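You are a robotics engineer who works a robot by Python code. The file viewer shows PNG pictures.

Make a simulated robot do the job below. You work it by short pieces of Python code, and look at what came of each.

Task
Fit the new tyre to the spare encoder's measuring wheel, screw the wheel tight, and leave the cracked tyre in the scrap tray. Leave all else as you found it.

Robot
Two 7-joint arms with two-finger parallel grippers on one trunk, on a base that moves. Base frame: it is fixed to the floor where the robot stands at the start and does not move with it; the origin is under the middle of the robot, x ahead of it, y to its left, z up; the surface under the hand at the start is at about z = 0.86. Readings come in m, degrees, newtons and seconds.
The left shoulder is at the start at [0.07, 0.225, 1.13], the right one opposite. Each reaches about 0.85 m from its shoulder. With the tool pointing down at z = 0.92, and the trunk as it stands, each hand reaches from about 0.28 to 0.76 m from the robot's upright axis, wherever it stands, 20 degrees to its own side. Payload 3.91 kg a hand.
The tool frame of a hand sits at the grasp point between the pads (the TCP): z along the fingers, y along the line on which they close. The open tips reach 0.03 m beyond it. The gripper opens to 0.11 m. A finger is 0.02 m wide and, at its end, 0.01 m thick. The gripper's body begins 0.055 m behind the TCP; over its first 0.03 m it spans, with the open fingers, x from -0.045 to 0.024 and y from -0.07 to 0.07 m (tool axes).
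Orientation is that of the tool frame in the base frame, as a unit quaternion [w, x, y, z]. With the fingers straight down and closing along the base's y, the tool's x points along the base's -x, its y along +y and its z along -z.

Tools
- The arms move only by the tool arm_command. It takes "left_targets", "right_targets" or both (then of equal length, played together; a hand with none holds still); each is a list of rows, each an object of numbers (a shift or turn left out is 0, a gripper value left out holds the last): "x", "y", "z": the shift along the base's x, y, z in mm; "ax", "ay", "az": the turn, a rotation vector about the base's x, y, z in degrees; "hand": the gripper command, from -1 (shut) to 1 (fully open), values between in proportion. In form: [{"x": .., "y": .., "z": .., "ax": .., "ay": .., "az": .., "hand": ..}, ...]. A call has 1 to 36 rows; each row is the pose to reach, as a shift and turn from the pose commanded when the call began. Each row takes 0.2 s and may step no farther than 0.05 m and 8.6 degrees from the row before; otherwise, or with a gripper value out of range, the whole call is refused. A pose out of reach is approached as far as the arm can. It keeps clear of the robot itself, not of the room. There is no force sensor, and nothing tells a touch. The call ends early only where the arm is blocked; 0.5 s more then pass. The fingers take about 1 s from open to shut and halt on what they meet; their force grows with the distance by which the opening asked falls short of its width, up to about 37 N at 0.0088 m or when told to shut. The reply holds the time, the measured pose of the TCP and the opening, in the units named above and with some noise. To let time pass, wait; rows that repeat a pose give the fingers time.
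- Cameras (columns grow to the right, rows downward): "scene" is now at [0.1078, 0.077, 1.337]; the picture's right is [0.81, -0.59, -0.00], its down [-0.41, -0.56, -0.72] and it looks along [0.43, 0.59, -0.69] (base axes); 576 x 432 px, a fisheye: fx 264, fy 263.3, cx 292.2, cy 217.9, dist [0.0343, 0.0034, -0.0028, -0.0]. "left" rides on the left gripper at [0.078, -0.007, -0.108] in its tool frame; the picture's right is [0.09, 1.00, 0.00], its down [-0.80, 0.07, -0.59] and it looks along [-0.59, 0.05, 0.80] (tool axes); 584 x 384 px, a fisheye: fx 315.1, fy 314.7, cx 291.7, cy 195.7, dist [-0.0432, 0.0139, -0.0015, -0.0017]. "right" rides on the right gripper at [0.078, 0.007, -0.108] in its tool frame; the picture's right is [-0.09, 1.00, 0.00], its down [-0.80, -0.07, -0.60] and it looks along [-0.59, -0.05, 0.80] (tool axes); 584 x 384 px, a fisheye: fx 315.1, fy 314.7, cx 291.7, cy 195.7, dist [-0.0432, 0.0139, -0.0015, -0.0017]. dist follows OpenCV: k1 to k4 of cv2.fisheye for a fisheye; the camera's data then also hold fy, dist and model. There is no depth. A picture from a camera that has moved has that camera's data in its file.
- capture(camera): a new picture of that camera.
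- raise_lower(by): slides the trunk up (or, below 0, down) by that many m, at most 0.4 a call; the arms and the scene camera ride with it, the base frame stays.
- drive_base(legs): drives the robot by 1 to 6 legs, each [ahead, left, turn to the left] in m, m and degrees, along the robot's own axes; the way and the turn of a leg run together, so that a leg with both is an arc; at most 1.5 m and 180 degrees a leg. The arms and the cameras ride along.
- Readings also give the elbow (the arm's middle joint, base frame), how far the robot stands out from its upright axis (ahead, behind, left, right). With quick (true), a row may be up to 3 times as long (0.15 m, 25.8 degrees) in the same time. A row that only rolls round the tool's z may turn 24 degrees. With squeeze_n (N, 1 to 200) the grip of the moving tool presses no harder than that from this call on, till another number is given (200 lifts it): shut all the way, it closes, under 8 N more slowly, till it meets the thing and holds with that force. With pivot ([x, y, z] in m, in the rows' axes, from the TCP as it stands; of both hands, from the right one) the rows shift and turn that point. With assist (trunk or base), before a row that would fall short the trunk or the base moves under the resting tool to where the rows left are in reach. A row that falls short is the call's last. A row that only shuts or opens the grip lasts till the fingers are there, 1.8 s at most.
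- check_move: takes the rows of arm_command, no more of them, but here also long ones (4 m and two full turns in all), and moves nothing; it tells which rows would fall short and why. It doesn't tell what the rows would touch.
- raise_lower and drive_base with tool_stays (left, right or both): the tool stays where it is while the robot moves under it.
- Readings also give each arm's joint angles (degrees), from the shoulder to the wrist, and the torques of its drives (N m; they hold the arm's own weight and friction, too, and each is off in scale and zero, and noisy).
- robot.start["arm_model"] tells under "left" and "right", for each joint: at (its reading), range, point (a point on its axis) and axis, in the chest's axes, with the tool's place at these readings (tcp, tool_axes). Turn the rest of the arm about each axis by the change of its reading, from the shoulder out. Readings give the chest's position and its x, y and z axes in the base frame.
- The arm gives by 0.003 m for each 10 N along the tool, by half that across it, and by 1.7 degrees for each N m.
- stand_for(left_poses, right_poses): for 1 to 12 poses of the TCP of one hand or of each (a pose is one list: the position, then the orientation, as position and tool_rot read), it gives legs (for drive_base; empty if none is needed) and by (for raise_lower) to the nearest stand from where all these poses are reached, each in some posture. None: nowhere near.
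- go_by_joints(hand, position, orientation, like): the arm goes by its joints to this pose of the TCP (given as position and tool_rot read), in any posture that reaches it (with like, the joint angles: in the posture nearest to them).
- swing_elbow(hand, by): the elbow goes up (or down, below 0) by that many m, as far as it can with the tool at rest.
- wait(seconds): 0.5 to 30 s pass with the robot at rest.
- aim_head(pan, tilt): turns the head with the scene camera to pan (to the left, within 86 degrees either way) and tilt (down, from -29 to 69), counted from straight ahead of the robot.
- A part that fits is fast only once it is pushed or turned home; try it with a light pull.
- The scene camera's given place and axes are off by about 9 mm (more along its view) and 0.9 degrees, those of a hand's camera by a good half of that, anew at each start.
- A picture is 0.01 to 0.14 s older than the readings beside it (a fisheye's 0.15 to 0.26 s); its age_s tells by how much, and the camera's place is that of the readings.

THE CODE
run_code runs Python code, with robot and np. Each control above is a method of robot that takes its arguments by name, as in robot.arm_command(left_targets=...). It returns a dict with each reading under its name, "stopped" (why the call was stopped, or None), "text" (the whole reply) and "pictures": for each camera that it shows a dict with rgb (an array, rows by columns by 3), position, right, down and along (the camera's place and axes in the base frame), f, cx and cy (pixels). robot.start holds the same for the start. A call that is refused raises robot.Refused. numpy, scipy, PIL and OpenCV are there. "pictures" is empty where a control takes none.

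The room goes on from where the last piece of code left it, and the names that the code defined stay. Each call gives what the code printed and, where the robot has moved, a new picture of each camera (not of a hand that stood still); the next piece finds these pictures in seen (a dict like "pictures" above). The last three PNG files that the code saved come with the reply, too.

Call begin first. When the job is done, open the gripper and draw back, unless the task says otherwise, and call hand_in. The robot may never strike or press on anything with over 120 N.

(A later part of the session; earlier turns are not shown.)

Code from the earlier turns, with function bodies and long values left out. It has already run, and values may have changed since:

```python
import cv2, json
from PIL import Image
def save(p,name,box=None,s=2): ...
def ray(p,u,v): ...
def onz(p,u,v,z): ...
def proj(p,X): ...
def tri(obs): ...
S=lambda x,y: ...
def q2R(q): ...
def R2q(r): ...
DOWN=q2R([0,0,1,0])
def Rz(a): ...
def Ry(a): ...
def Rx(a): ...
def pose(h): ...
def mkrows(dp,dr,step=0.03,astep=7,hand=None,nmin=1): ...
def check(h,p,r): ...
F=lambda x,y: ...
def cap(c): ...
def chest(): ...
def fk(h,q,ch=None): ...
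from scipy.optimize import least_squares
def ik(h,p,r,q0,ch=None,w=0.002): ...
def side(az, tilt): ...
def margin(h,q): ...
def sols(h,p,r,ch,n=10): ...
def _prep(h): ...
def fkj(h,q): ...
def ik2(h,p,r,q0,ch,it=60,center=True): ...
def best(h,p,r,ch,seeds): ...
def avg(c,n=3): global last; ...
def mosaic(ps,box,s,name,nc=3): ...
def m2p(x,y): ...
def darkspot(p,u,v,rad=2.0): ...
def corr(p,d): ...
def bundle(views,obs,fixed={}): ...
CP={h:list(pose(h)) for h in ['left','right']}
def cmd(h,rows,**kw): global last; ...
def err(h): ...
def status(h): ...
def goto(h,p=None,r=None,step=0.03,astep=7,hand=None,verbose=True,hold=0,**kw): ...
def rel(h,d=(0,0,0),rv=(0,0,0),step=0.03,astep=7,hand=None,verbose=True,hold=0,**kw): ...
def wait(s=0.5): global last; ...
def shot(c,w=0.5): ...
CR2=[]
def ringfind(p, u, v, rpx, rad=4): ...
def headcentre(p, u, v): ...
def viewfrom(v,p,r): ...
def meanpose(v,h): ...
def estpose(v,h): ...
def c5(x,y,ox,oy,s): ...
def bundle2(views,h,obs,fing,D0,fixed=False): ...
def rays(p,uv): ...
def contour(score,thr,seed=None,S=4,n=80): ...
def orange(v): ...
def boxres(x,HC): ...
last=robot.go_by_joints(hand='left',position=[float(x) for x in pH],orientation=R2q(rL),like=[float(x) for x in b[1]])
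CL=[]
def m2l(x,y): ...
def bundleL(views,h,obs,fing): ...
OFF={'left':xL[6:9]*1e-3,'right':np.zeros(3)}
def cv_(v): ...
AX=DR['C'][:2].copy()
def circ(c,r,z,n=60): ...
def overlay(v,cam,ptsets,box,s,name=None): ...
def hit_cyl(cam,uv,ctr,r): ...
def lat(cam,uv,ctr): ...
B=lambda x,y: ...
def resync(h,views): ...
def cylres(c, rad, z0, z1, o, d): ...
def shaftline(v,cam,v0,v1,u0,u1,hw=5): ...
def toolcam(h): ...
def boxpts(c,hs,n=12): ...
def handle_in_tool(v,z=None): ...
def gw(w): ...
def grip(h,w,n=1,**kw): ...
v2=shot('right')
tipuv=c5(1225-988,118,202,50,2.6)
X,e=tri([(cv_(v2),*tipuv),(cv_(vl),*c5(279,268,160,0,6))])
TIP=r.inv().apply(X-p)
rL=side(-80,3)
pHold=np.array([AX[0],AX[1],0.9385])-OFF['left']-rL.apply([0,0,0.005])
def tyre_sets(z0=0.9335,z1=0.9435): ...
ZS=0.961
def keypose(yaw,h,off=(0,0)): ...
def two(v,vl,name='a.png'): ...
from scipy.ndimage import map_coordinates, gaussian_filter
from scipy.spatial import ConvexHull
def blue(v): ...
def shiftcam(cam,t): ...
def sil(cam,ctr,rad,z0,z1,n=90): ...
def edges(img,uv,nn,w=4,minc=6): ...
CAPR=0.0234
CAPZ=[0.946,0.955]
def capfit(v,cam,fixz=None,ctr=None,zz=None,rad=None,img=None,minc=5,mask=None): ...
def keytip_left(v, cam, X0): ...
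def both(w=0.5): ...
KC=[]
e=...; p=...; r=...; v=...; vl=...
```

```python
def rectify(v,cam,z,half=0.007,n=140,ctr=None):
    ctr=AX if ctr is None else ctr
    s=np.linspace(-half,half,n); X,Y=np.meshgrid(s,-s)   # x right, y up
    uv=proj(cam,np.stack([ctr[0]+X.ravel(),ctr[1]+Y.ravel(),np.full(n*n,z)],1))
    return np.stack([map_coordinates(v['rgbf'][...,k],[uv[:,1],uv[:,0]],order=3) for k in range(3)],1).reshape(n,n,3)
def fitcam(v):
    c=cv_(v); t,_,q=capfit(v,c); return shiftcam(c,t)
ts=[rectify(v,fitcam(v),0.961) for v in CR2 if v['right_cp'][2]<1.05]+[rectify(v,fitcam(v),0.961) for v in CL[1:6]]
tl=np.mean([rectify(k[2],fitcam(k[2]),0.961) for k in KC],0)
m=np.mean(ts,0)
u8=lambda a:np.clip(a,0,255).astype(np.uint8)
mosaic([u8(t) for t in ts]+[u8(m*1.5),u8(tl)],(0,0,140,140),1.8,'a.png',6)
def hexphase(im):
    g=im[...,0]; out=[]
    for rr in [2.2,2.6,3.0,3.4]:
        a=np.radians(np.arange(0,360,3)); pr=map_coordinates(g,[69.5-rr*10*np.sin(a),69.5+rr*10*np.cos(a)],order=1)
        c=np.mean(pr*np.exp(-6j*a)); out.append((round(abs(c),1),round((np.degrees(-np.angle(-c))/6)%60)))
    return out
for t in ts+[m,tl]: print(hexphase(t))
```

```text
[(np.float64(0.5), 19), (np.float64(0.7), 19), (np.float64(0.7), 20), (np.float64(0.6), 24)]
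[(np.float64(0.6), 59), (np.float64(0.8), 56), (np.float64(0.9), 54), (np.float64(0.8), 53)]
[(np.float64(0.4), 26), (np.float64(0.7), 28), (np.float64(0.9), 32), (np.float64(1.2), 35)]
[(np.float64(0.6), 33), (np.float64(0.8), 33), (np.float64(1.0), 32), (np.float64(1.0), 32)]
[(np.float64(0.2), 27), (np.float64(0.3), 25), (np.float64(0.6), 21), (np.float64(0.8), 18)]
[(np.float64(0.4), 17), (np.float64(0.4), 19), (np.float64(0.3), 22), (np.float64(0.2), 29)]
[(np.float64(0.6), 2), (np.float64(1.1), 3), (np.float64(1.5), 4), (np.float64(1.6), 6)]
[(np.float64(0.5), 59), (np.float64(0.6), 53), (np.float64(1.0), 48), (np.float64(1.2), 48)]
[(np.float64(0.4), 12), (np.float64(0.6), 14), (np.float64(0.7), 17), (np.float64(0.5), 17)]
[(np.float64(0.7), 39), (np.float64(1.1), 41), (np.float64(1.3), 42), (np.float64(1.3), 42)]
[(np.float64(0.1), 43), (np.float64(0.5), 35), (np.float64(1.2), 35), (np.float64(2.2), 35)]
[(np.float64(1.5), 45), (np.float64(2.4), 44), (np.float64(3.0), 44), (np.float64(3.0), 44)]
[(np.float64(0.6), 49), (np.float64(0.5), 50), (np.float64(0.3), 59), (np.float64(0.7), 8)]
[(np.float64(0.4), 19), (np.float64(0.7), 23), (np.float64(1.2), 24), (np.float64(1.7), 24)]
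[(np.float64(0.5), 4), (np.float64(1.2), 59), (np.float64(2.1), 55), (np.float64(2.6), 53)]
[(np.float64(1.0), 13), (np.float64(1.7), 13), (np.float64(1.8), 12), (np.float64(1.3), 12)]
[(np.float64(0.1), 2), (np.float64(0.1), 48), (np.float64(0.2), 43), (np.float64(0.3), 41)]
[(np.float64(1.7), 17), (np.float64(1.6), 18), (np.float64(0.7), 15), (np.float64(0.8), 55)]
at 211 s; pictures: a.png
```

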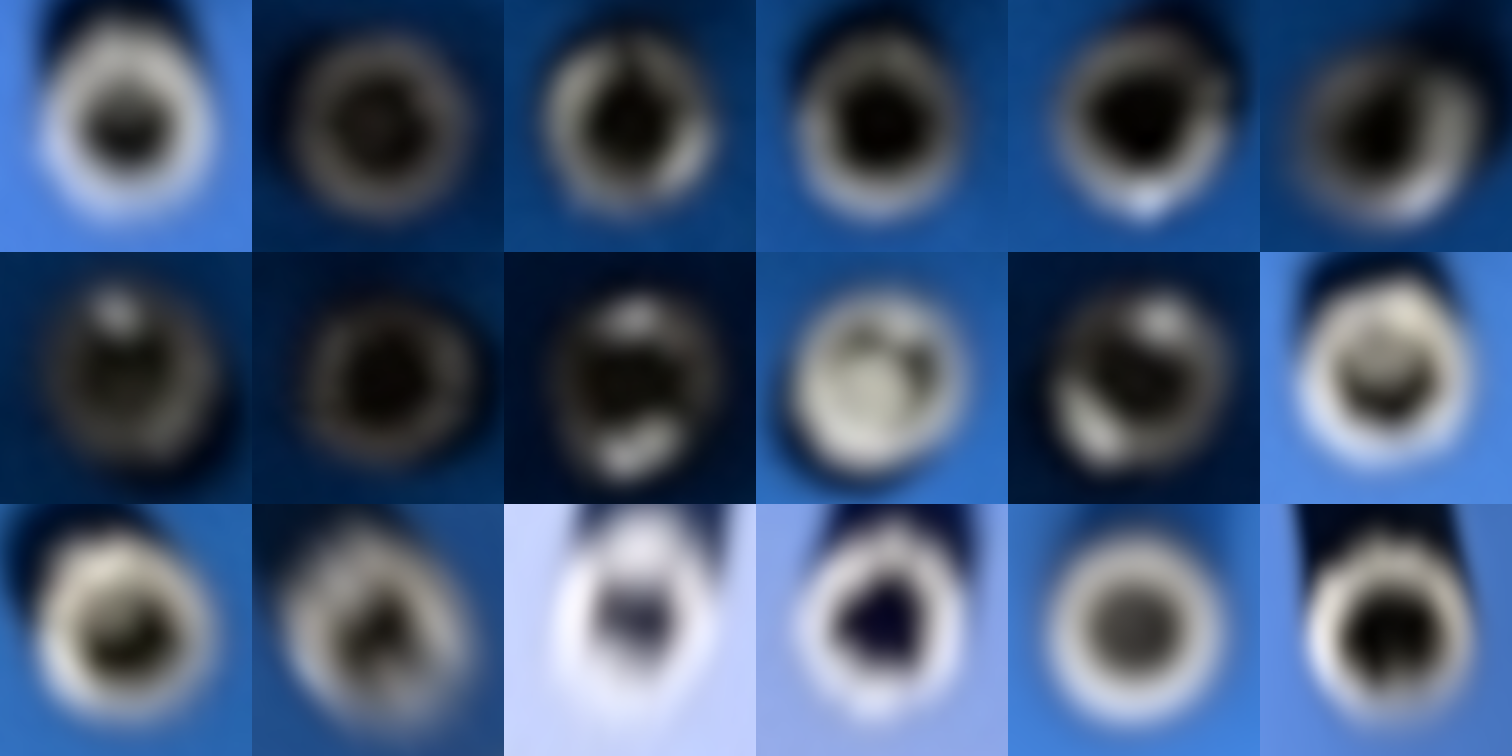

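```python
KR=0.0025
def gauge(v,vl,TIPx=None,zhead=None,verbose=False,usev=True):
    TIPx=TIP if TIPx is None else TIPx
    cl=cv_(vl); t,_,q=capfit(vl,cl,fixz=0.0002); cl=shiftcam(cl,t)
    p,r=estpose(v,'right'); cr=cv_(v)
    tr,(P3,m,nn),q2=capfit(v,cr,fixz=0.0,zz=[CAPZ[1]-0.0001,CAPZ[1]],minc=4)
    tip=p+r.apply(TIPx)
    e,k,wd=keytip_left(vl,cl,tip+tr)
    dv=tip-cl['position'];dv[2]=0;dv/=np.linalg.norm(dv)
    def res(x):
        X=tip+x*1e-3
        a=np.sum((proj(shiftcam(cr,x*1e-3),P3)-m)*nn,1)
        u=proj(cl,np.array([X,X-dv*KR]))
        return np.r_[a/np.sqrt(len(a))*4,(u[0,0]-np.polyval(k,u[0,1]))*LW,(u[1,1]-e[1])*(1 if usev else 0),x/[30,30,30 if usev else 1]]
    s=least_squares(res,tr*1e3,loss='soft_l1',f_scale=0.3)
    X=tip+s.x*1e-3
    return (X-np.r_[AX,ZS])*1e3,s.fun[-5],dv,s.x
LW=1e-3
rows=[];ys=[]
for yaw,v,vl in KC:
    X,eu,dv,dx=gauge(v,vl); eu/=LW
    latv=np.array([dv[1],-dv[0],0]) # picture right
    r=Rz(yaw)*DOWN; mmpx=0.40
    rows.append([r.apply([1,0,0])@latv,r.apply([0,1,0])@latv,1]); ys.append(-eu*mmpx)
    print(yaw,X.round(2),round(eu,2),dx.round(1))
sol=np.linalg.lstsq(np.array(rows),np.array(ys),rcond=None)[0]; print(sol,np.array(rows)@sol-ys)
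```

```text
-180 [ 0.29 -0.4  13.91] -0.3 [ 0.  -0.5  2.1]
-225 [-0.41 -1.11 13.51] 0.89 [-0.1 -0.6  2. ]
-270 [-0.67 -1.42 12.97] 1.42 [ 0.4 -0.5  1.7]
-315 [-0.71 -0.98 13.63] 1.46 [ 0.4 -1.1  2. ]
-340 [-0.3  -1.17 13.14] 1.06 [ 1.3 -0.9  1.6]
-290 [ 0.03 -1.4  13.56] 1.49 [ 0.7 -0.1  2.7]
-245 [-0.01 -0.61 13.1 ] 1.23 [ 0.6 -0.3  1.6]
-200 [ 0.25 -1.32 13.47] 0.01 [ 0.4 -0.   1.9]
-150 [ 0.35 -0.05 13.39] -0.91 [ 0.6 -0.4  1.9]
-105 [-0.02 -1.09 13.8 ] -0.56 [ 0.7 -0.4  2.1]
-60 [ 0.04 -0.04 13.74] 0.61 [ 0.5 -0.6  2.3]
-15 [ 0.22 -0.52 12.57] -0.35 [ 1.1 -0.8  0.9]
[-0.2454 -0.3546 -0.1369] [-0.0693  0.0789  0.0462  0.0369 -0.0278  0.0324  0.0854 -0.0857 -0.1439
  0.0624  0.3471 -0.3626]
at 211 s; pictures: none, as the robot has not moved
```

```python
TIP=TIP+np.array([sol[0],sol[1],-1.6])*1e-3; LW=1.0; print(TIP)
G=np.array([gauge(v,vl)[0] for yaw,v,vl in KC]); print(G.round(2)); print(G.mean(0))
def yawof(h='right'):
    return float((CP[h][1]*DOWN.inv()).as_euler('ZYX',degrees=True)[0])
YAW=-15.0
def tipcmd(): return CP['right'][0]+CP['right'][1].apply(TIP)
def turn(dyaw,dz=0,astep=8.5,**kw):
    # roll about the key's own axis
    global YAW
    n=int(np.ceil(abs(dyaw)/astep)); r0=CP['right'][1]; rows=[]
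    for i in range(1,n+1):
        a=dyaw*i/n; d=(r0.apply(TIP)-(Rz(a)*r0).apply(TIP))*1e3
        rows.append(dict(x=float(d[0]),y=float(d[1]),z=float(d[2]+dz*1e3*i/n),az=float(a)))
    cmd('right',rows,**kw); YAW+=dyaw
turn(-165); turn(-160); status('right')
rel('right',(0,0.0005,-0.009),step=0.004)
v,vl=both(); print(gauge(v,vl)); two(v,vl);
```

```text
[-0.0007 -0.0002  0.1194]
[[-0.23  0.   14.27]
 [-0.5  -0.38 13.91]
 [-0.26 -0.73 13.25]
 [-0.05 -0.78 13.83]
 [ 0.27 -1.33 13.65]
 [ 0.6  -0.88 13.75]
 [ 0.14  0.14 13.46]
 [-0.1  -0.73 13.88]
 [-0.31 -0.   13.64]
 [-0.52 -1.68 13.71]
 [ 0.16 -0.87 13.62]
 [ 0.54 -1.02 13.09]]
[-0.0225 -0.6889 13.6718]
r t 219.7 cmd [0.3384 0.4431 1.094 ] ypr [20.  0.  0.] err [-0.6 -0.7 -0.1] [-0.2  0.1  0. ] w 0.0752 q [ 121   12 -110   98  -73   28  164]
r t 220.5 cmd [0.3384 0.4436 1.085 ] ypr [20.  0.  0.] err [ 0.6 -0.2 -0.8] [-0.5  0.1  0. ] w 0.0752 q [ 120   12 -110   98  -73   27  165]
(array([ 2.0788,  0.0446, -0.0016]), np.float64(-3.657510256812202), array([ 0.1479, -0.989 ,  0.    ]), array([ 2.4371,  0.1839, -3.9695]))
at 221 s; pictures: scene, right, a.png
```

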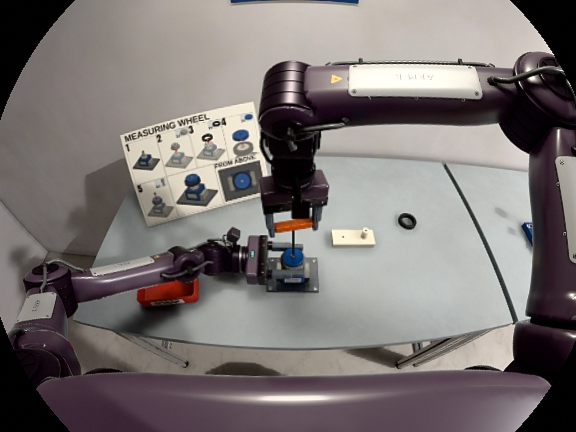

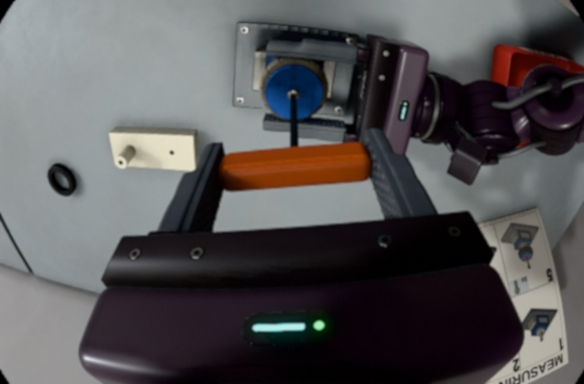

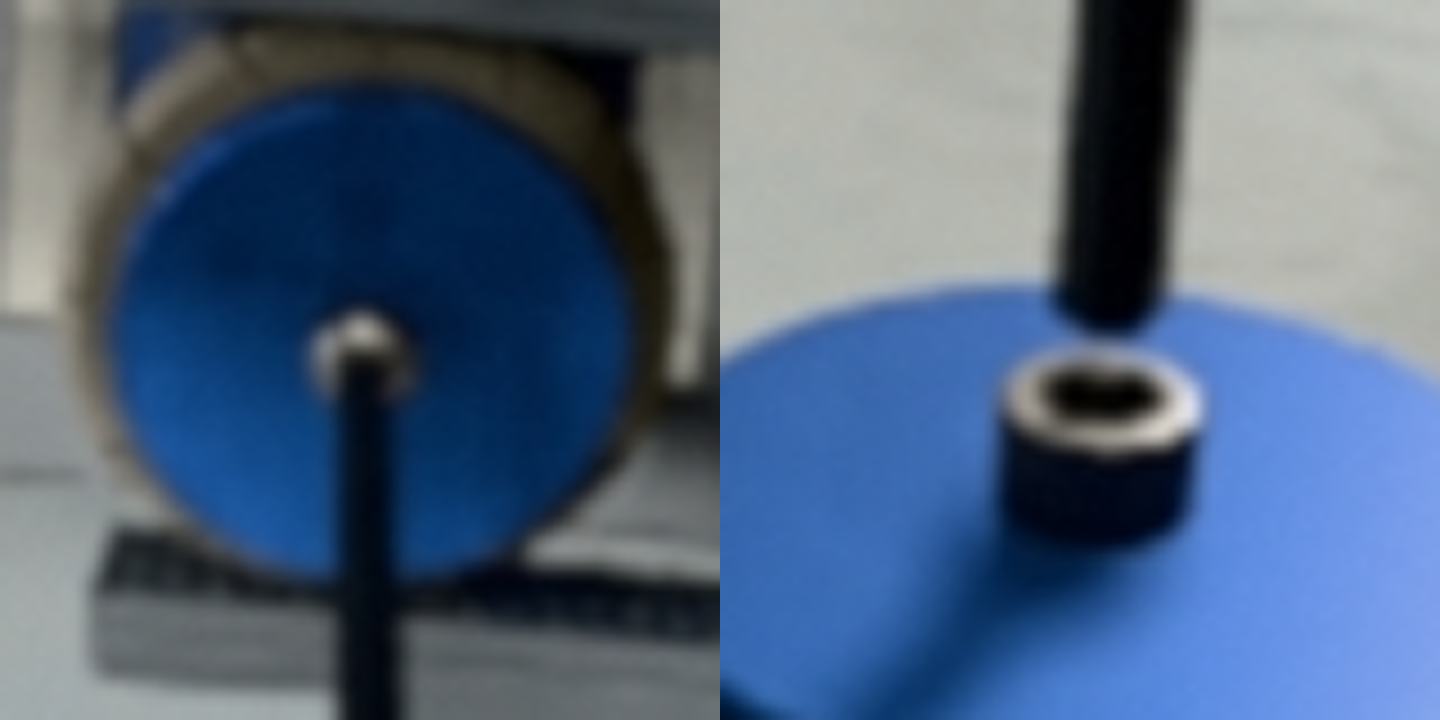

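```python
def keytip_left(v,cam,X0):
    g=gaussian_filter(v['rgbf'].max(2),0.5); zs=np.arange(0.0,0.03,0.0008)
    Xs=X0.copy(); Xs[2]=max(X0[2]+0.004,CAPZ[1]+0.016,HEADTOP+0.004)
    uv=proj(cam,Xs+np.outer(zs,[0,0,1])); nn=np.tile([1.,0],(len(uv),1))
    wpx=0.0026/np.linalg.norm(X0-cam['position'])*315
    a,oa=edges(-g,uv+nn*wpx,nn,6,10); b,ob=edges(-g,uv-nn*wpx,-nn,6,10); ok=oa&ob&(uv[:,1]>35)
    c=(a+b)[ok]/2; wd=(a-b)[ok,0]; good=np.abs(wd-np.median(wd))<0.8; c=c[good]
    k=np.polyfit(c[:,1],c[:,0],1); wd=np.median(wd)
    v0=proj(cam,X0)[0][1]-8; vs=v0+np.arange(0,22,0.1)
    pr=map_coordinates(g,[vs,np.polyval(k,vs)],order=1); i=np.argmax(pr>85)
    return np.array([np.polyval(k,vs[i]),vs[i]]),k,wd
HEADTOP=0.961
print(np.array([gauge(a,b)[0] for yaw,a,b in KC[:4]]).round(2))
print(gauge(v,vl))
```

```text
[[-0.22  0.   14.29]
 [-0.49 -0.39 13.92]
 [-0.26 -0.73 13.23]
 [-0.06 -0.78 13.86]]
(array([ 0.7061, -0.4451,  4.4193]), np.float64(-0.2569327848809735), array([ 0.1479, -0.989 ,  0.    ]), array([ 1.0644, -0.3058,  0.4514]))
at 221 s; pictures: none, as the robot has not moved
```

```python
rel('right',(-0.0005,0.0004,-0.0015),verbose=False)
v,vl=both(); X=gauge(v,vl)[0]; print(X)
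for i in range(5):
    if np.hypot(*X[:2])<0.35: break
    rel('right',(-X[0]*0.6e-3,-X[1]*0.6e-3,0),verbose=False)
    v,vl=both(); X=gauge(v,vl)[0]; print(X,tipcmd())
two(v,vl); status('right'); print(last['right_joint torques'],last['left_joint torques'])
```

```text
[ 0.4386 -0.7247  3.5859]
[-0.3088 -0.1092  3.295 ] [0.3383 0.4445 0.9641]
r t 222.9 cmd [0.3376 0.4445 1.0835] ypr [20.  0.  0.] err [-1.2 -0.2 -2. ] [-0.4  0.2  0. ] w 0.0752 q [ 120   12 -110   98  -72   26  165]
[16.11, 2.72, 7.58, -3.4, 0.12, -0.04, -0.18] [13.03, 3.39, 5.89, 5.22, 1.04, 1.05, -0.02]
at 223 s; pictures: scene, a.png
```

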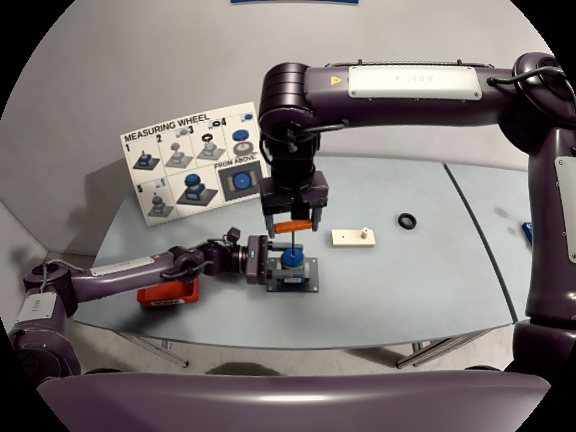

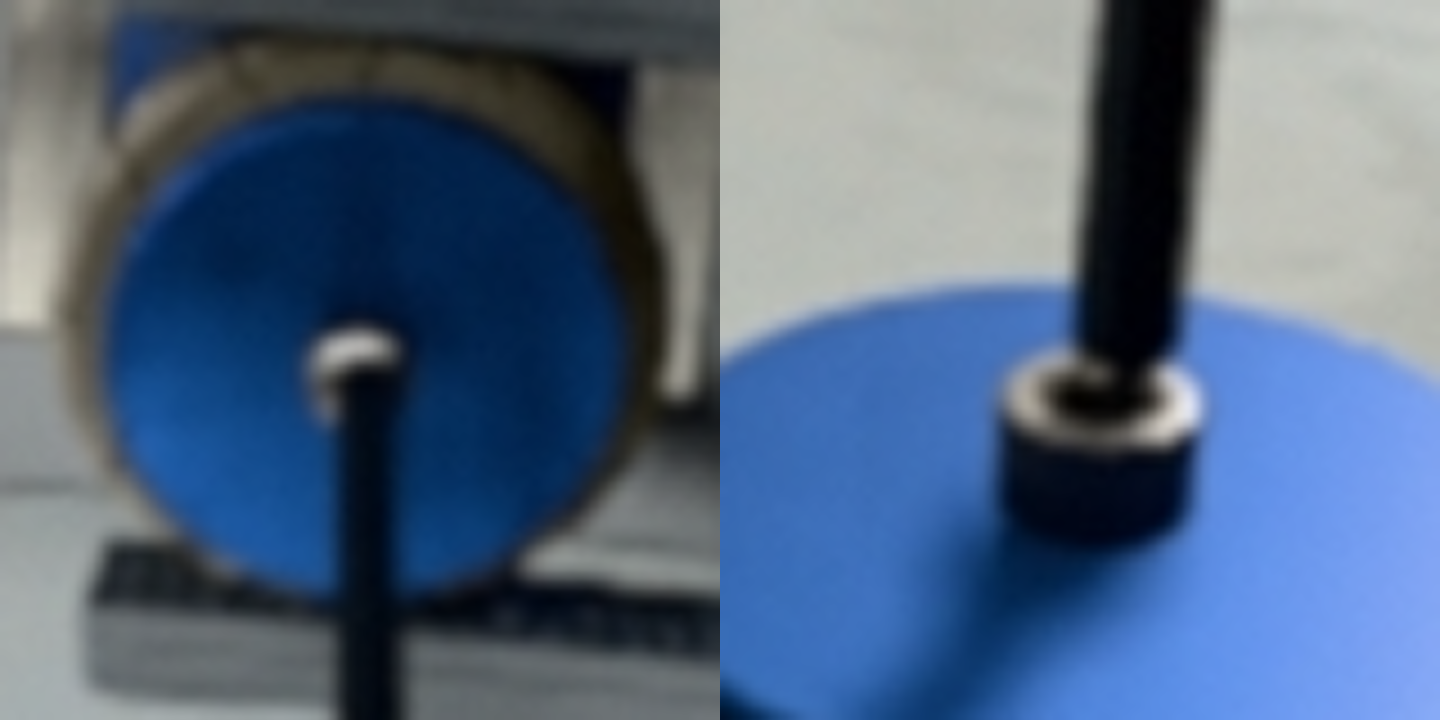

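```python
def leftcam(vl):
    cl=cv_(vl); t,_,q=capfit(vl,cl,fixz=0.0002); return shiftcam(cl,t)
def headlat(vl,cl,z=None):
    z=HEADTOP-0.003 if z is None else z
    g=gaussian_filter(vl['rgbf'][...,2],0.5)
    uv=proj(cl,np.array([[AX[0],AX[1],z+d] for d in (-0.0008,0,0.0008)])); nn=np.tile([1.,0],(3,1))
    a,oa=edges(-g,uv+nn*11,nn,4,5); b,ob=edges(-g,uv-nn*11,-nn,4,5)
    return ((a+b)/2-uv)[:,0].mean(),(a-b)[:,0].mean()
for x in [KC[0][2],KC[3][2],KC[7][2],vl]:
    print(headlat(x,leftcam(x)))
cl=leftcam(vl)
overlay(vl,cl,[circ(AX,.0047,.961,24),circ(AX,.0047,.955,24),circ(AX,.0026,.961,12),np.array([[AX[0],AX[1],z] for z in np.arange(.961,.99,.001)])],(256,100,316,170),12,'a.png');
```

```text
(np.float64(-0.6853223271512737), np.float64(22.129347584675997))
(np.float64(-0.6999177895486355), np.float64(22.148755624890327))
(np.float64(-0.7883133661622802), np.float64(22.035617706055444))
(np.float64(-1.046196167745317), np.float64(21.827348017288994))
at 223 s; pictures: a.png
```

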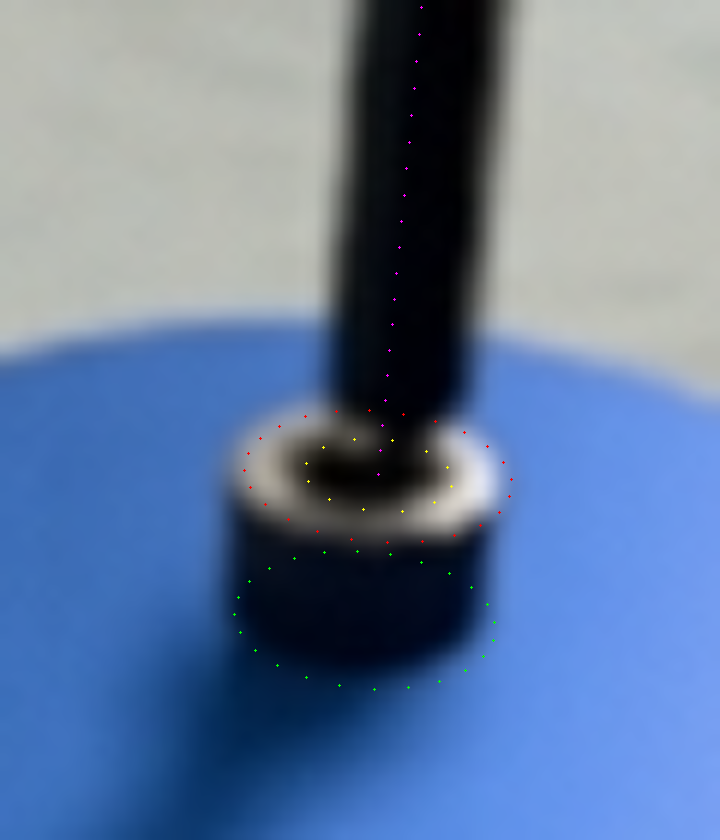

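```python
SOFF=np.array([0.3,0,0])
def meas(w=0.5,usev=True):
    v,vl=both(w); X=gauge(v,vl,usev=usev)[0]-SOFF; return X,v,vl
rel('right',(0.0004,0,-0.0012),verbose=False)
X,v,vl=meas(usev=False); print(X,tipcmd(),err('right')[0])
for i in range(4):
    if np.hypot(*X[:2])<0.4: break
    rel('right',(-X[0]*0.6e-3,-X[1]*0.6e-3,0),verbose=False)
    X,v,vl=meas(usev=False); print(X,tipcmd(),err('right')[0])
i1=two(v,vl,None)
rel('right',(0,0,-0.0035),step=0.001,verbose=False)
X,v,vl=meas(usev=False); print(X,tipcmd(),err('right')[0]); print(last['right_joint torques'])
Image.fromarray(np.vstack([i1[100:560],two(v,vl,None)[100:560]])).save('a.png')
```

```text
[ 0.5087 -0.0405  0.4704] [0.3387 0.4445 0.9629] [-1.7247 -0.6702 -1.2957]
[-0.1458  0.567   0.8199] [0.3384 0.4446 0.9629] [-1.3195 -0.3946 -1.0957]
[0.305  0.3608 1.1035] [0.3385 0.4442 0.9629] [-1.307  -0.5544 -0.8957]
[ 0.7105 -0.0279  0.9264] [0.3383 0.444  0.9629] [ 0.076  -0.6379 -0.2957]
[-0.1503 -0.5269  1.2999] [0.3379 0.444  0.9629] [ 0.0023 -0.4546 -0.6957]
[ 0.643  -0.007  -1.7588] [0.3379 0.444  0.9594] [-0.8977 -0.0546  0.8043]
[14.91, 2.06, 6.87, -1.99, 0.09, 0.39, -0.14]
at 230 s; pictures: scene, right, a.png
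```

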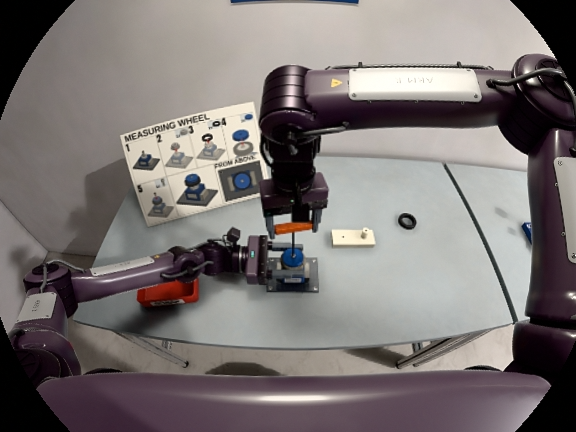

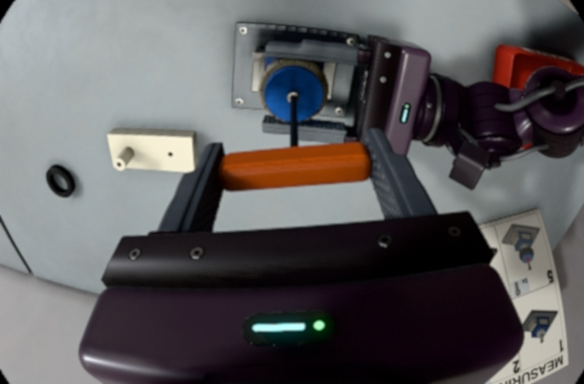

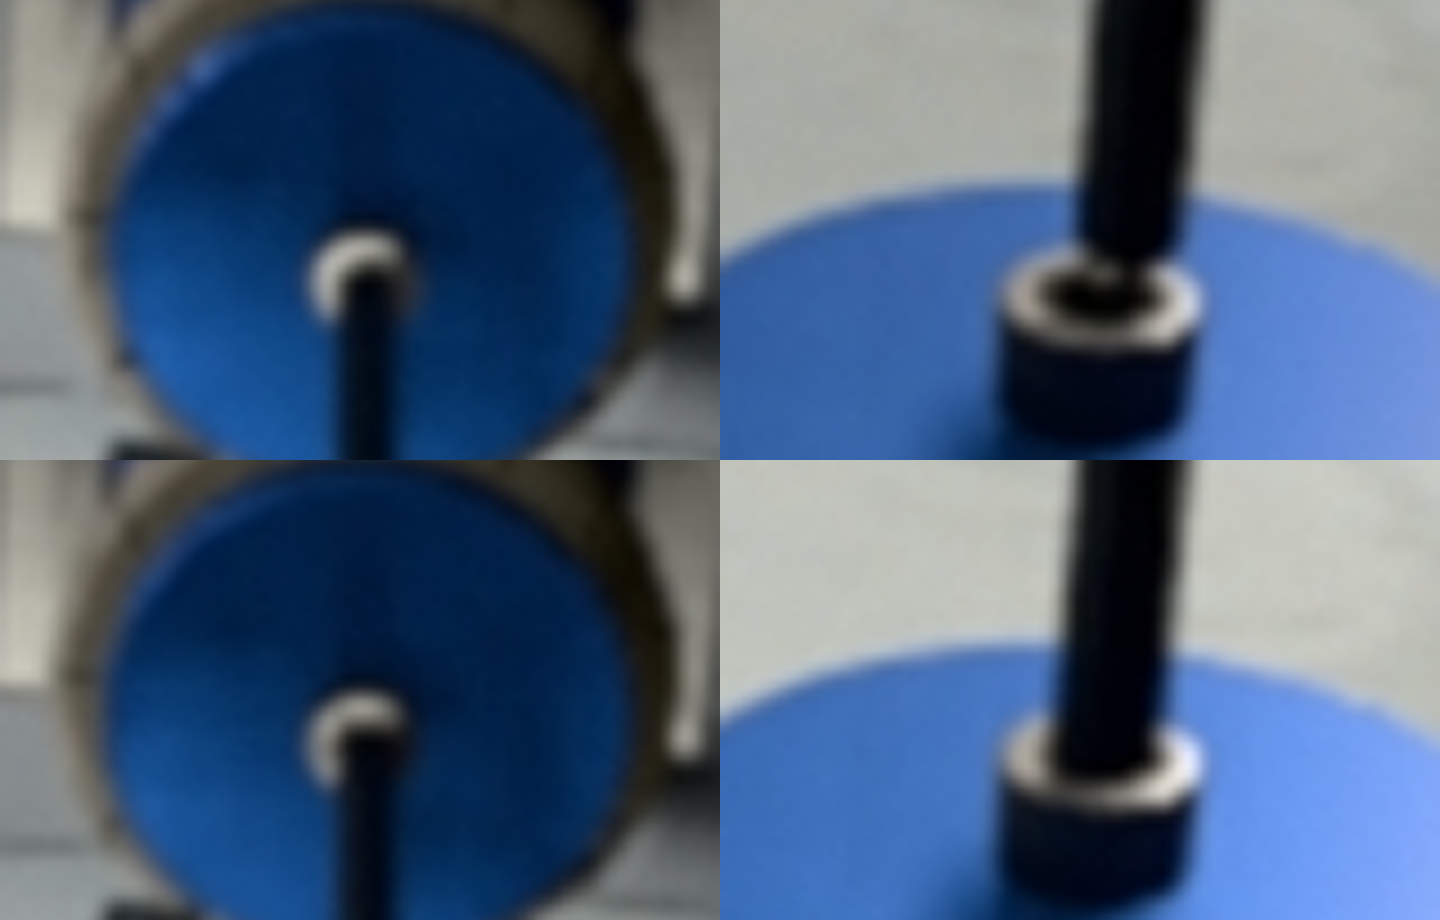

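```python
TQ0=np.array([16.1,2.7,7.6,-3.4,0.12,-0.04,-0.18])
def force(h='right',t0=None):
    t0=TQ0 if t0 is None else t0
    q=np.array(last[h+'_joint angles']); p,Rm,J,Pn=fkj(h,q); dt=np.array(last[h+'_joint torques'])-t0
    w=np.array([1,1,1,1,2,2,2.]); Jt=J.copy()
    tip=p+Rm@TIP; Jt[:3]=np.cross(J[3:].T,tip-Pn).T
    A_=Jt[[0,1,2,5]].T
    f=np.linalg.lstsq(A_*w[:,None],dt*w,rcond=None)[0]; return f
def line(tag=''):
    X,v,vl=meas(usev=False); a,b=err('right')
    cen=proj(shiftcam(cv_(v),capfit(v,cv_(v),fixz=0,zz=[CAPZ[1]-1e-4,CAPZ[1]],minc=4)[0]),np.r_[AX,CAPZ[1]])[0]
    print(tag,'yaw',YAW,'tipz',round(tipcmd()[2]*1e3,1),'X',X.round(1),'errz',a[2].round(1),'erot',b.round(1),'F',force().round(2),'t7',last['right_joint torques'][6],'cap px',cen.round(2),'w',last['right_gripper_width'])
    return v,vl
line()
rel('right',(0,0,-0.0015),verbose=False); line()
fr=[]
for i in range(8):
    turn(8,astep=4); fr.append(line())
mosaic([f[1] for f in fr],(214,100,354,230),2.6,'a.png',4)
```

```text
yaw -340.0 tipz 959.4 X [ 0.6 -0.  -1.7] errz 0.8 erot [-0.1 -0.4  0.1] F [-1.59 -0.1  -3.04 -0.  ] t7 -0.16 cap px [293.4   94.51] w 0.0752
 yaw -340.0 tipz 957.9 X [ 0.9 -0.  -2.3] errz 2.1 erot [-0.1 -0.4  0.1] F [-1.65  0.02 -4.76  0.02] t7 -0.18 cap px [293.41  94.27] w 0.0752
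 yaw -332.0 tipz 957.9 X [ 0.9  0.2 -2.4] errz 1.9 erot [-0.2 -0.2  0.1] F [-0.74 -0.11 -3.57 -0.05] t7 -0.17 cap px [293.42  94.33] w 0.0752
 yaw -324.0 tipz 957.9 X [ 0.8  0.2 -2.3] errz 1.6 erot [-0.  -0.4 -0.1] F [-2.02 -0.09 -2.86 -0.07] t7 -0.16 cap px [293.47  94.54] w 0.0752
 yaw -316.0 tipz 957.9 X [ 0.8  0.4 -2.8] errz 0.6 erot [-0.1 -0.  -0.1] F [-1.85  0.71 -3.47 -0.01] t7 -0.16 cap px [293.53  94.7 ] w 0.0752
 yaw -308.0 tipz 957.9 X [ 0.6  0.3 -2.7] errz 0.4 erot [-0.3 -0.5 -0. ] F [-1.6   0.12 -3.95 -0.11] t7 -0.17 cap px [293.54  94.9 ] w 0.0752
 yaw -300.0 tipz 957.9 X [ 0.6  0.5 -3.1] errz 0.3 erot [-0.2 -0.4  0.2] F [-0.77  0.02 -3.75 -0.21] t7 -0.17 cap px [293.59  94.96] w 0.0752
 yaw -292.0 tipz 957.9 X [ 0.5  0.6 -3.8] errz -0.4 erot [-0.3 -0.   0.1] F [-1.55 -0.06 -4.63 -0.11] t7 -0.17 cap px [293.48  95.4 ] w 0.0752
 yaw -284.0 tipz 957.9 X [ 0.4  0.6 -3.8] errz -0.5 erot [-0.3 -0.2 -0.1] F [-1.34 -0.35 -2.9  -0.08] t7 -0.16 cap px [293.5   95.49] w 0.0752
 yaw -276.0 tipz 957.9 X [ 0.3  0.5 -3.7] errz -0.6 erot [-0.3 -0.3 -0. ] F [-1.18 -0.24 -3.01 -0.14] t7 -0.16 cap px [293.42  95.78] w 0.0752
at 241 s; pictures: scene, right, a.png
```

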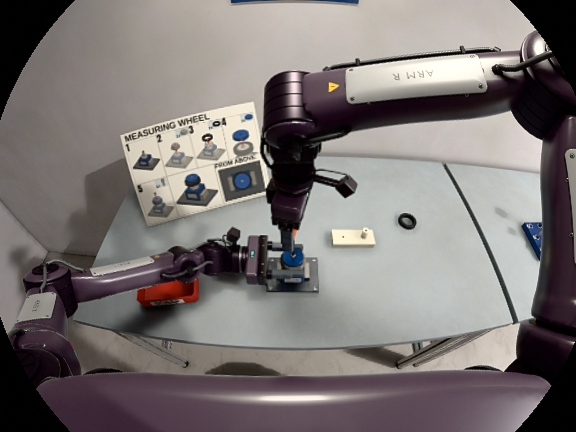

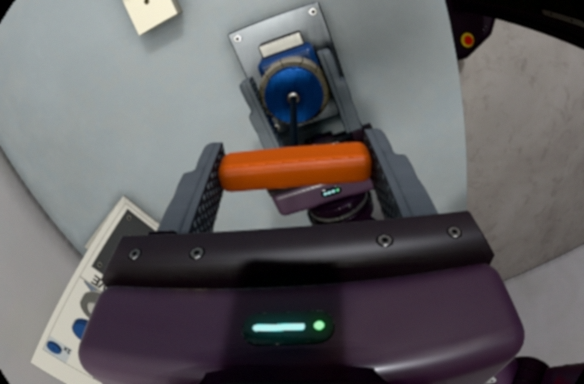

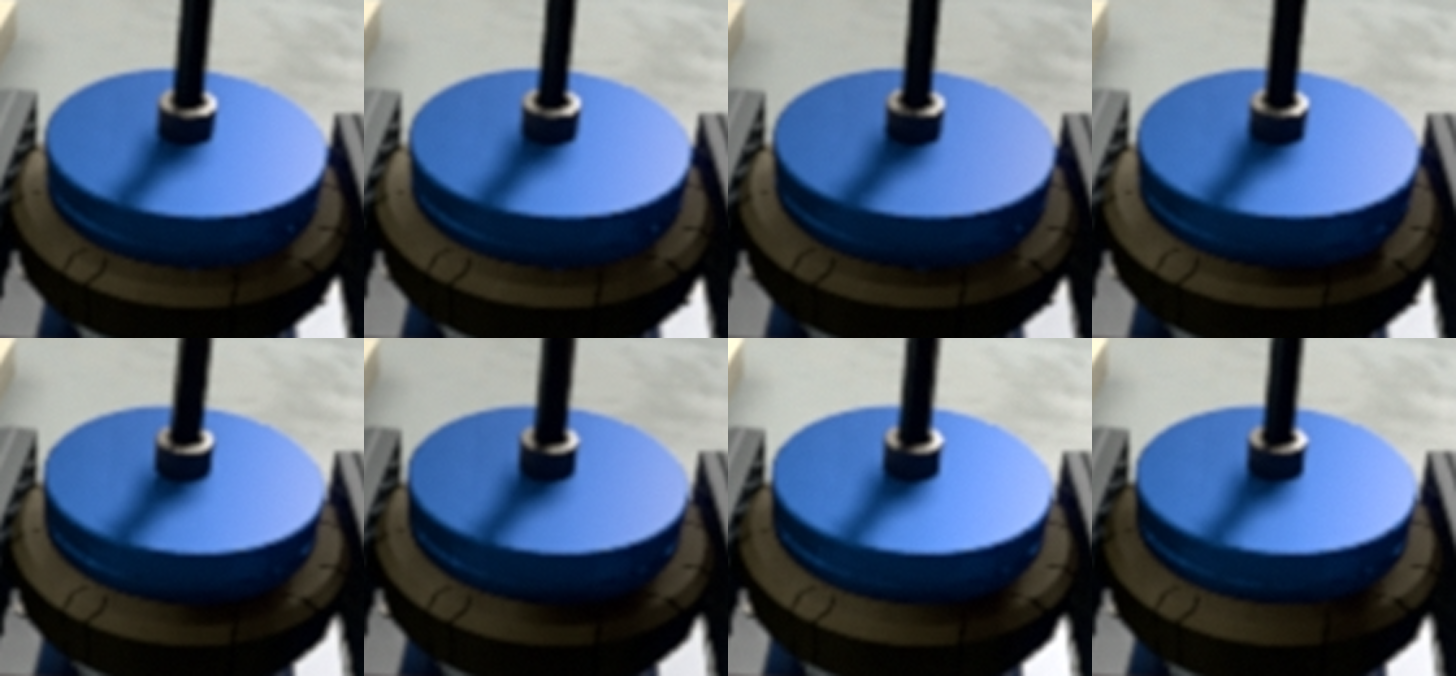

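```python
print(handle_in_tool(fr[0][0]),handle_in_tool(fr[-1][0]),handle_in_tool(KC[2][1]))
rel('right',(0,0,-0.001),verbose=False); a=line()
rel('right',(0,0,-0.001),verbose=False); a=line()
mosaic([f[1] for f in fr]+[a[1]],(264,120,304,165),8,'a.png',5)
mosaic([f[0] for f in fr]+[a[0]],(273,75,313,120),8,'b.png',5)
```

```text
(array([ 0.6844, -0.2013, -0.236 , 13.1128]), np.float64(0.4324683437679261)) (array([ 2.6515,  0.3009, -0.5449,  9.972 ]), np.float64(0.48724135057902557)) (array([ 2.6477,  0.4911, -0.4794, 10.1947]), np.float64(0.4673883342534706))
 yaw -276.0 tipz 956.9 X [ 0.3  0.6 -4.5] errz -0.7 erot [-0.3 -0.3 -0. ] F [-1.08  0.18 -5.02 -0.17] t7 -0.19 cap px [293.53  95.98] w 0.0752
 yaw -276.0 tipz 955.9 X [ 0.3  0.5 -4.5] errz 0.3 erot [-0.3 -0.3 -0. ] F [-0.9   0.16 -6.22 -0.15] t7 -0.21 cap px [293.51  95.93] w 0.0752
at 242 s; pictures: scene, a.png, b.png
```

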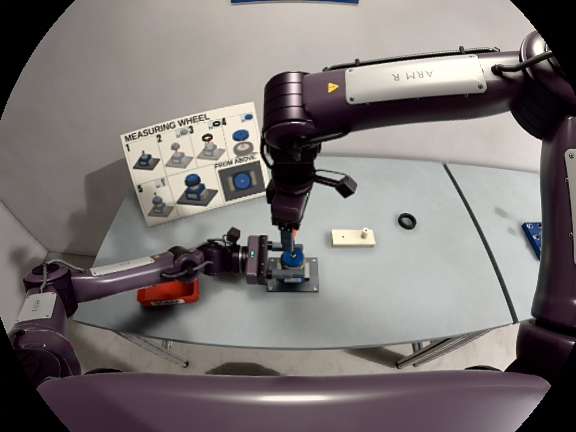

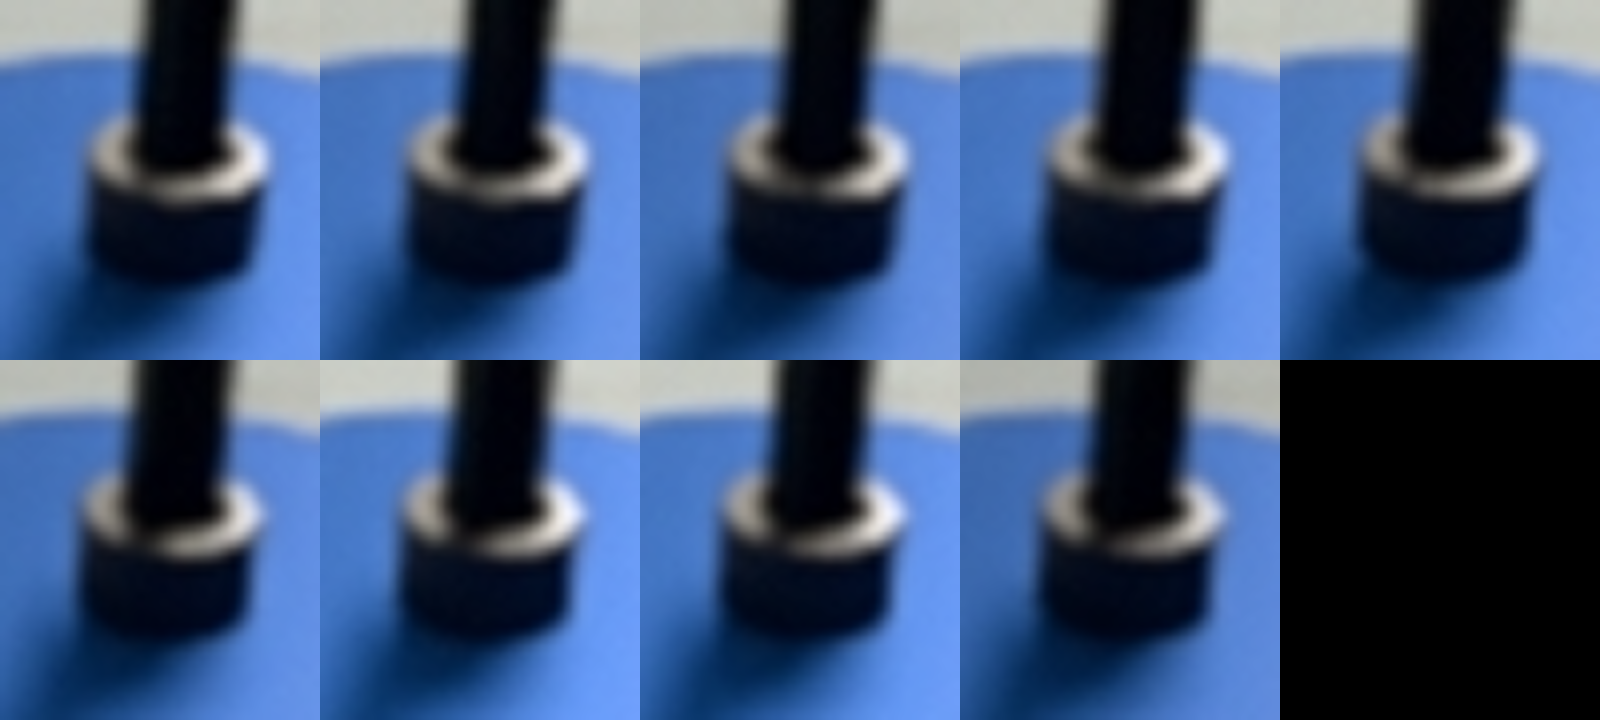

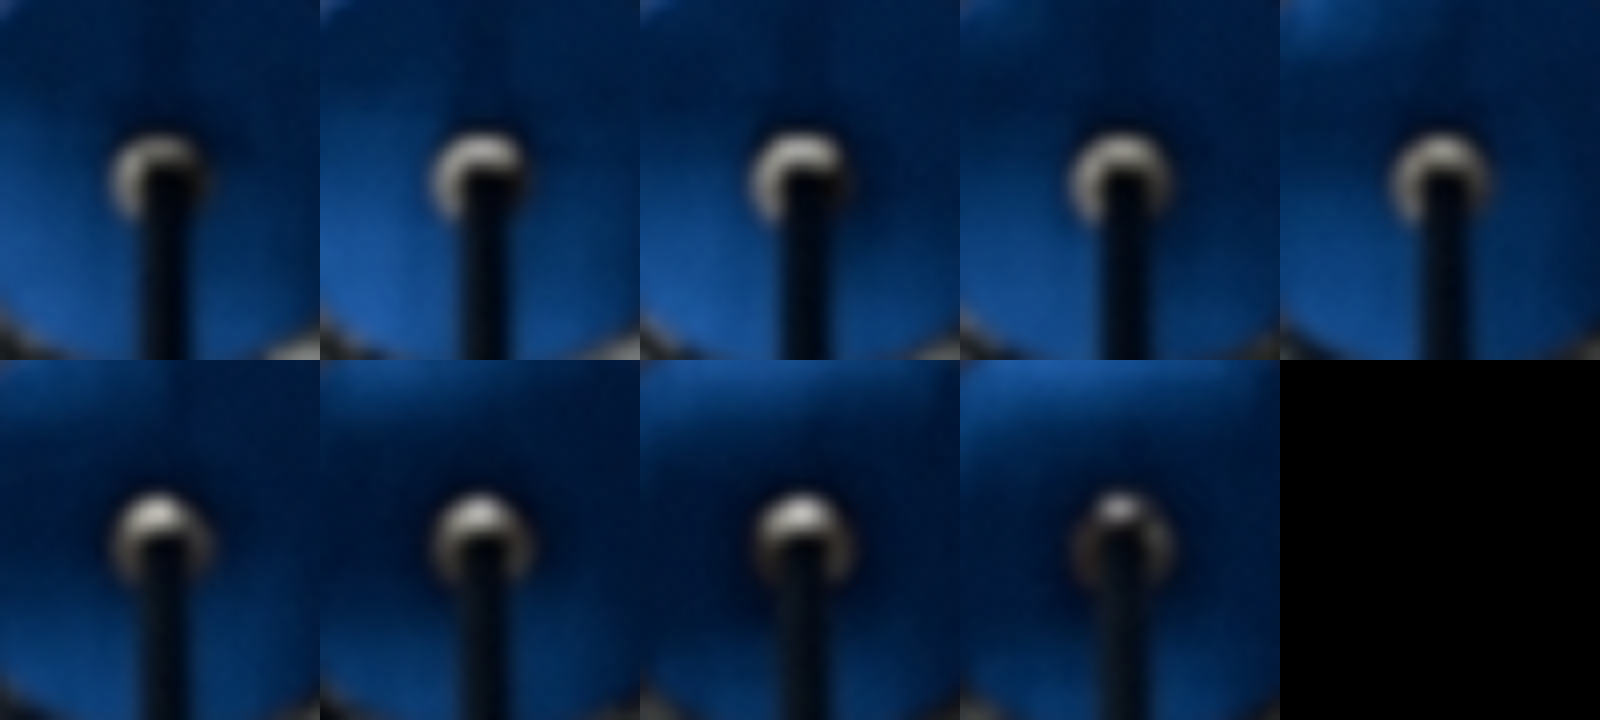

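```python
rel('right',(0,0,0.001),verbose=False)
fr2=[]
for i in range(6):
    turn(43,astep=6); fr2.append(line()); print(last['right_joint torques'],last['left_joint torques'])
mosaic([a[1]]+[f[1] for f in fr2],(264,120,304,165),8,'a.png',4)
mosaic([a[1],fr2[-1][1]],(204,100,364,240),4.5,'b.png',2)
```

```text
yaw -233.0 tipz 956.9 X [-0.2  0.4 -3.9] errz 0.3 erot [-0.2 -0.4  0.4] F [-0.56  0.17 -7.3  -0.3 ] t7 -0.19 cap px [293.11  95.78] w 0.0752
[12.75, 2.79, 5.32, -2.75, 0.27, 0.53, -0.19] [13.85, 3.22, 6.47, 4.7, 1.33, 0.74, -0.07]
 yaw -190.0 tipz 956.9 X [-0.5 -0.1 -4. ] errz 0.5 erot [-0.2 -0.6  0.2] F [-0.26 -0.1  -5.71 -0.48] t7 -0.15 cap px [292.71  95.84] w 0.0752
[12.96, 3.94, 5.1, -3.42, 0.19, 0.57, -0.15] [13.78, 3.43, 6.45, 4.63, 1.31, 0.73, -0.07]
 yaw -147.0 tipz 956.9 X [-0.4 -0.5 -3.6] errz 0.4 erot [-0.1 -0.5 -0. ] F [-0.2  -0.34 -5.5  -0.38] t7 -0.18 cap px [292.4   95.62] w 0.0752
[13.25, 3.58, 4.72, -3.46, 0.32, 0.64, -0.18] [13.64, 3.52, 6.43, 4.69, 1.29, 0.69, -0.07]
 yaw -104.0 tipz 956.9 X [-0.1 -0.7 -3.6] errz 0.6 erot [ 0.1 -0.3  0.2] F [ 0.42 -0.04 -5.58 -0.48] t7 -0.16 cap px [292.38  95.29] w 0.0752
[13.23, 4.23, 4.75, -3.77, 0.3, 0.41, -0.16] [13.57, 3.47, 6.53, 4.86, 1.33, 0.75, -0.08]
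 yaw -61.0 tipz 956.9 X [ 0.3 -0.9 -3.7] errz 0.9 erot [-0.1 -0.1  0.1] F [ 0.35 -0.26 -7.77 -0.44] t7 -0.18 cap px [292.67  94.84] w 0.0752
[12.37, 3.8, 4.22, -3.19, 0.32, 0.47, -0.18] [13.74, 3.45, 6.57, 4.67, 1.29, 0.78, -0.07]
 yaw -18.0 tipz 956.9 X [ 0.7 -0.7 -3.6] errz 1.0 erot [-0.1  0.1  0.2] F [ 0.63 -0.6  -8.39 -0.44] t7 -0.19 cap px [293.08  94.55] w 0.0752
[12.09, 3.59, 3.79, -3.35, 0.22, 0.49, -0.19] [13.66, 3.2, 6.34, 4.93, 1.3, 0.8, -0.07]
at 258 s; pictures: scene, right, a.png, b.png
```

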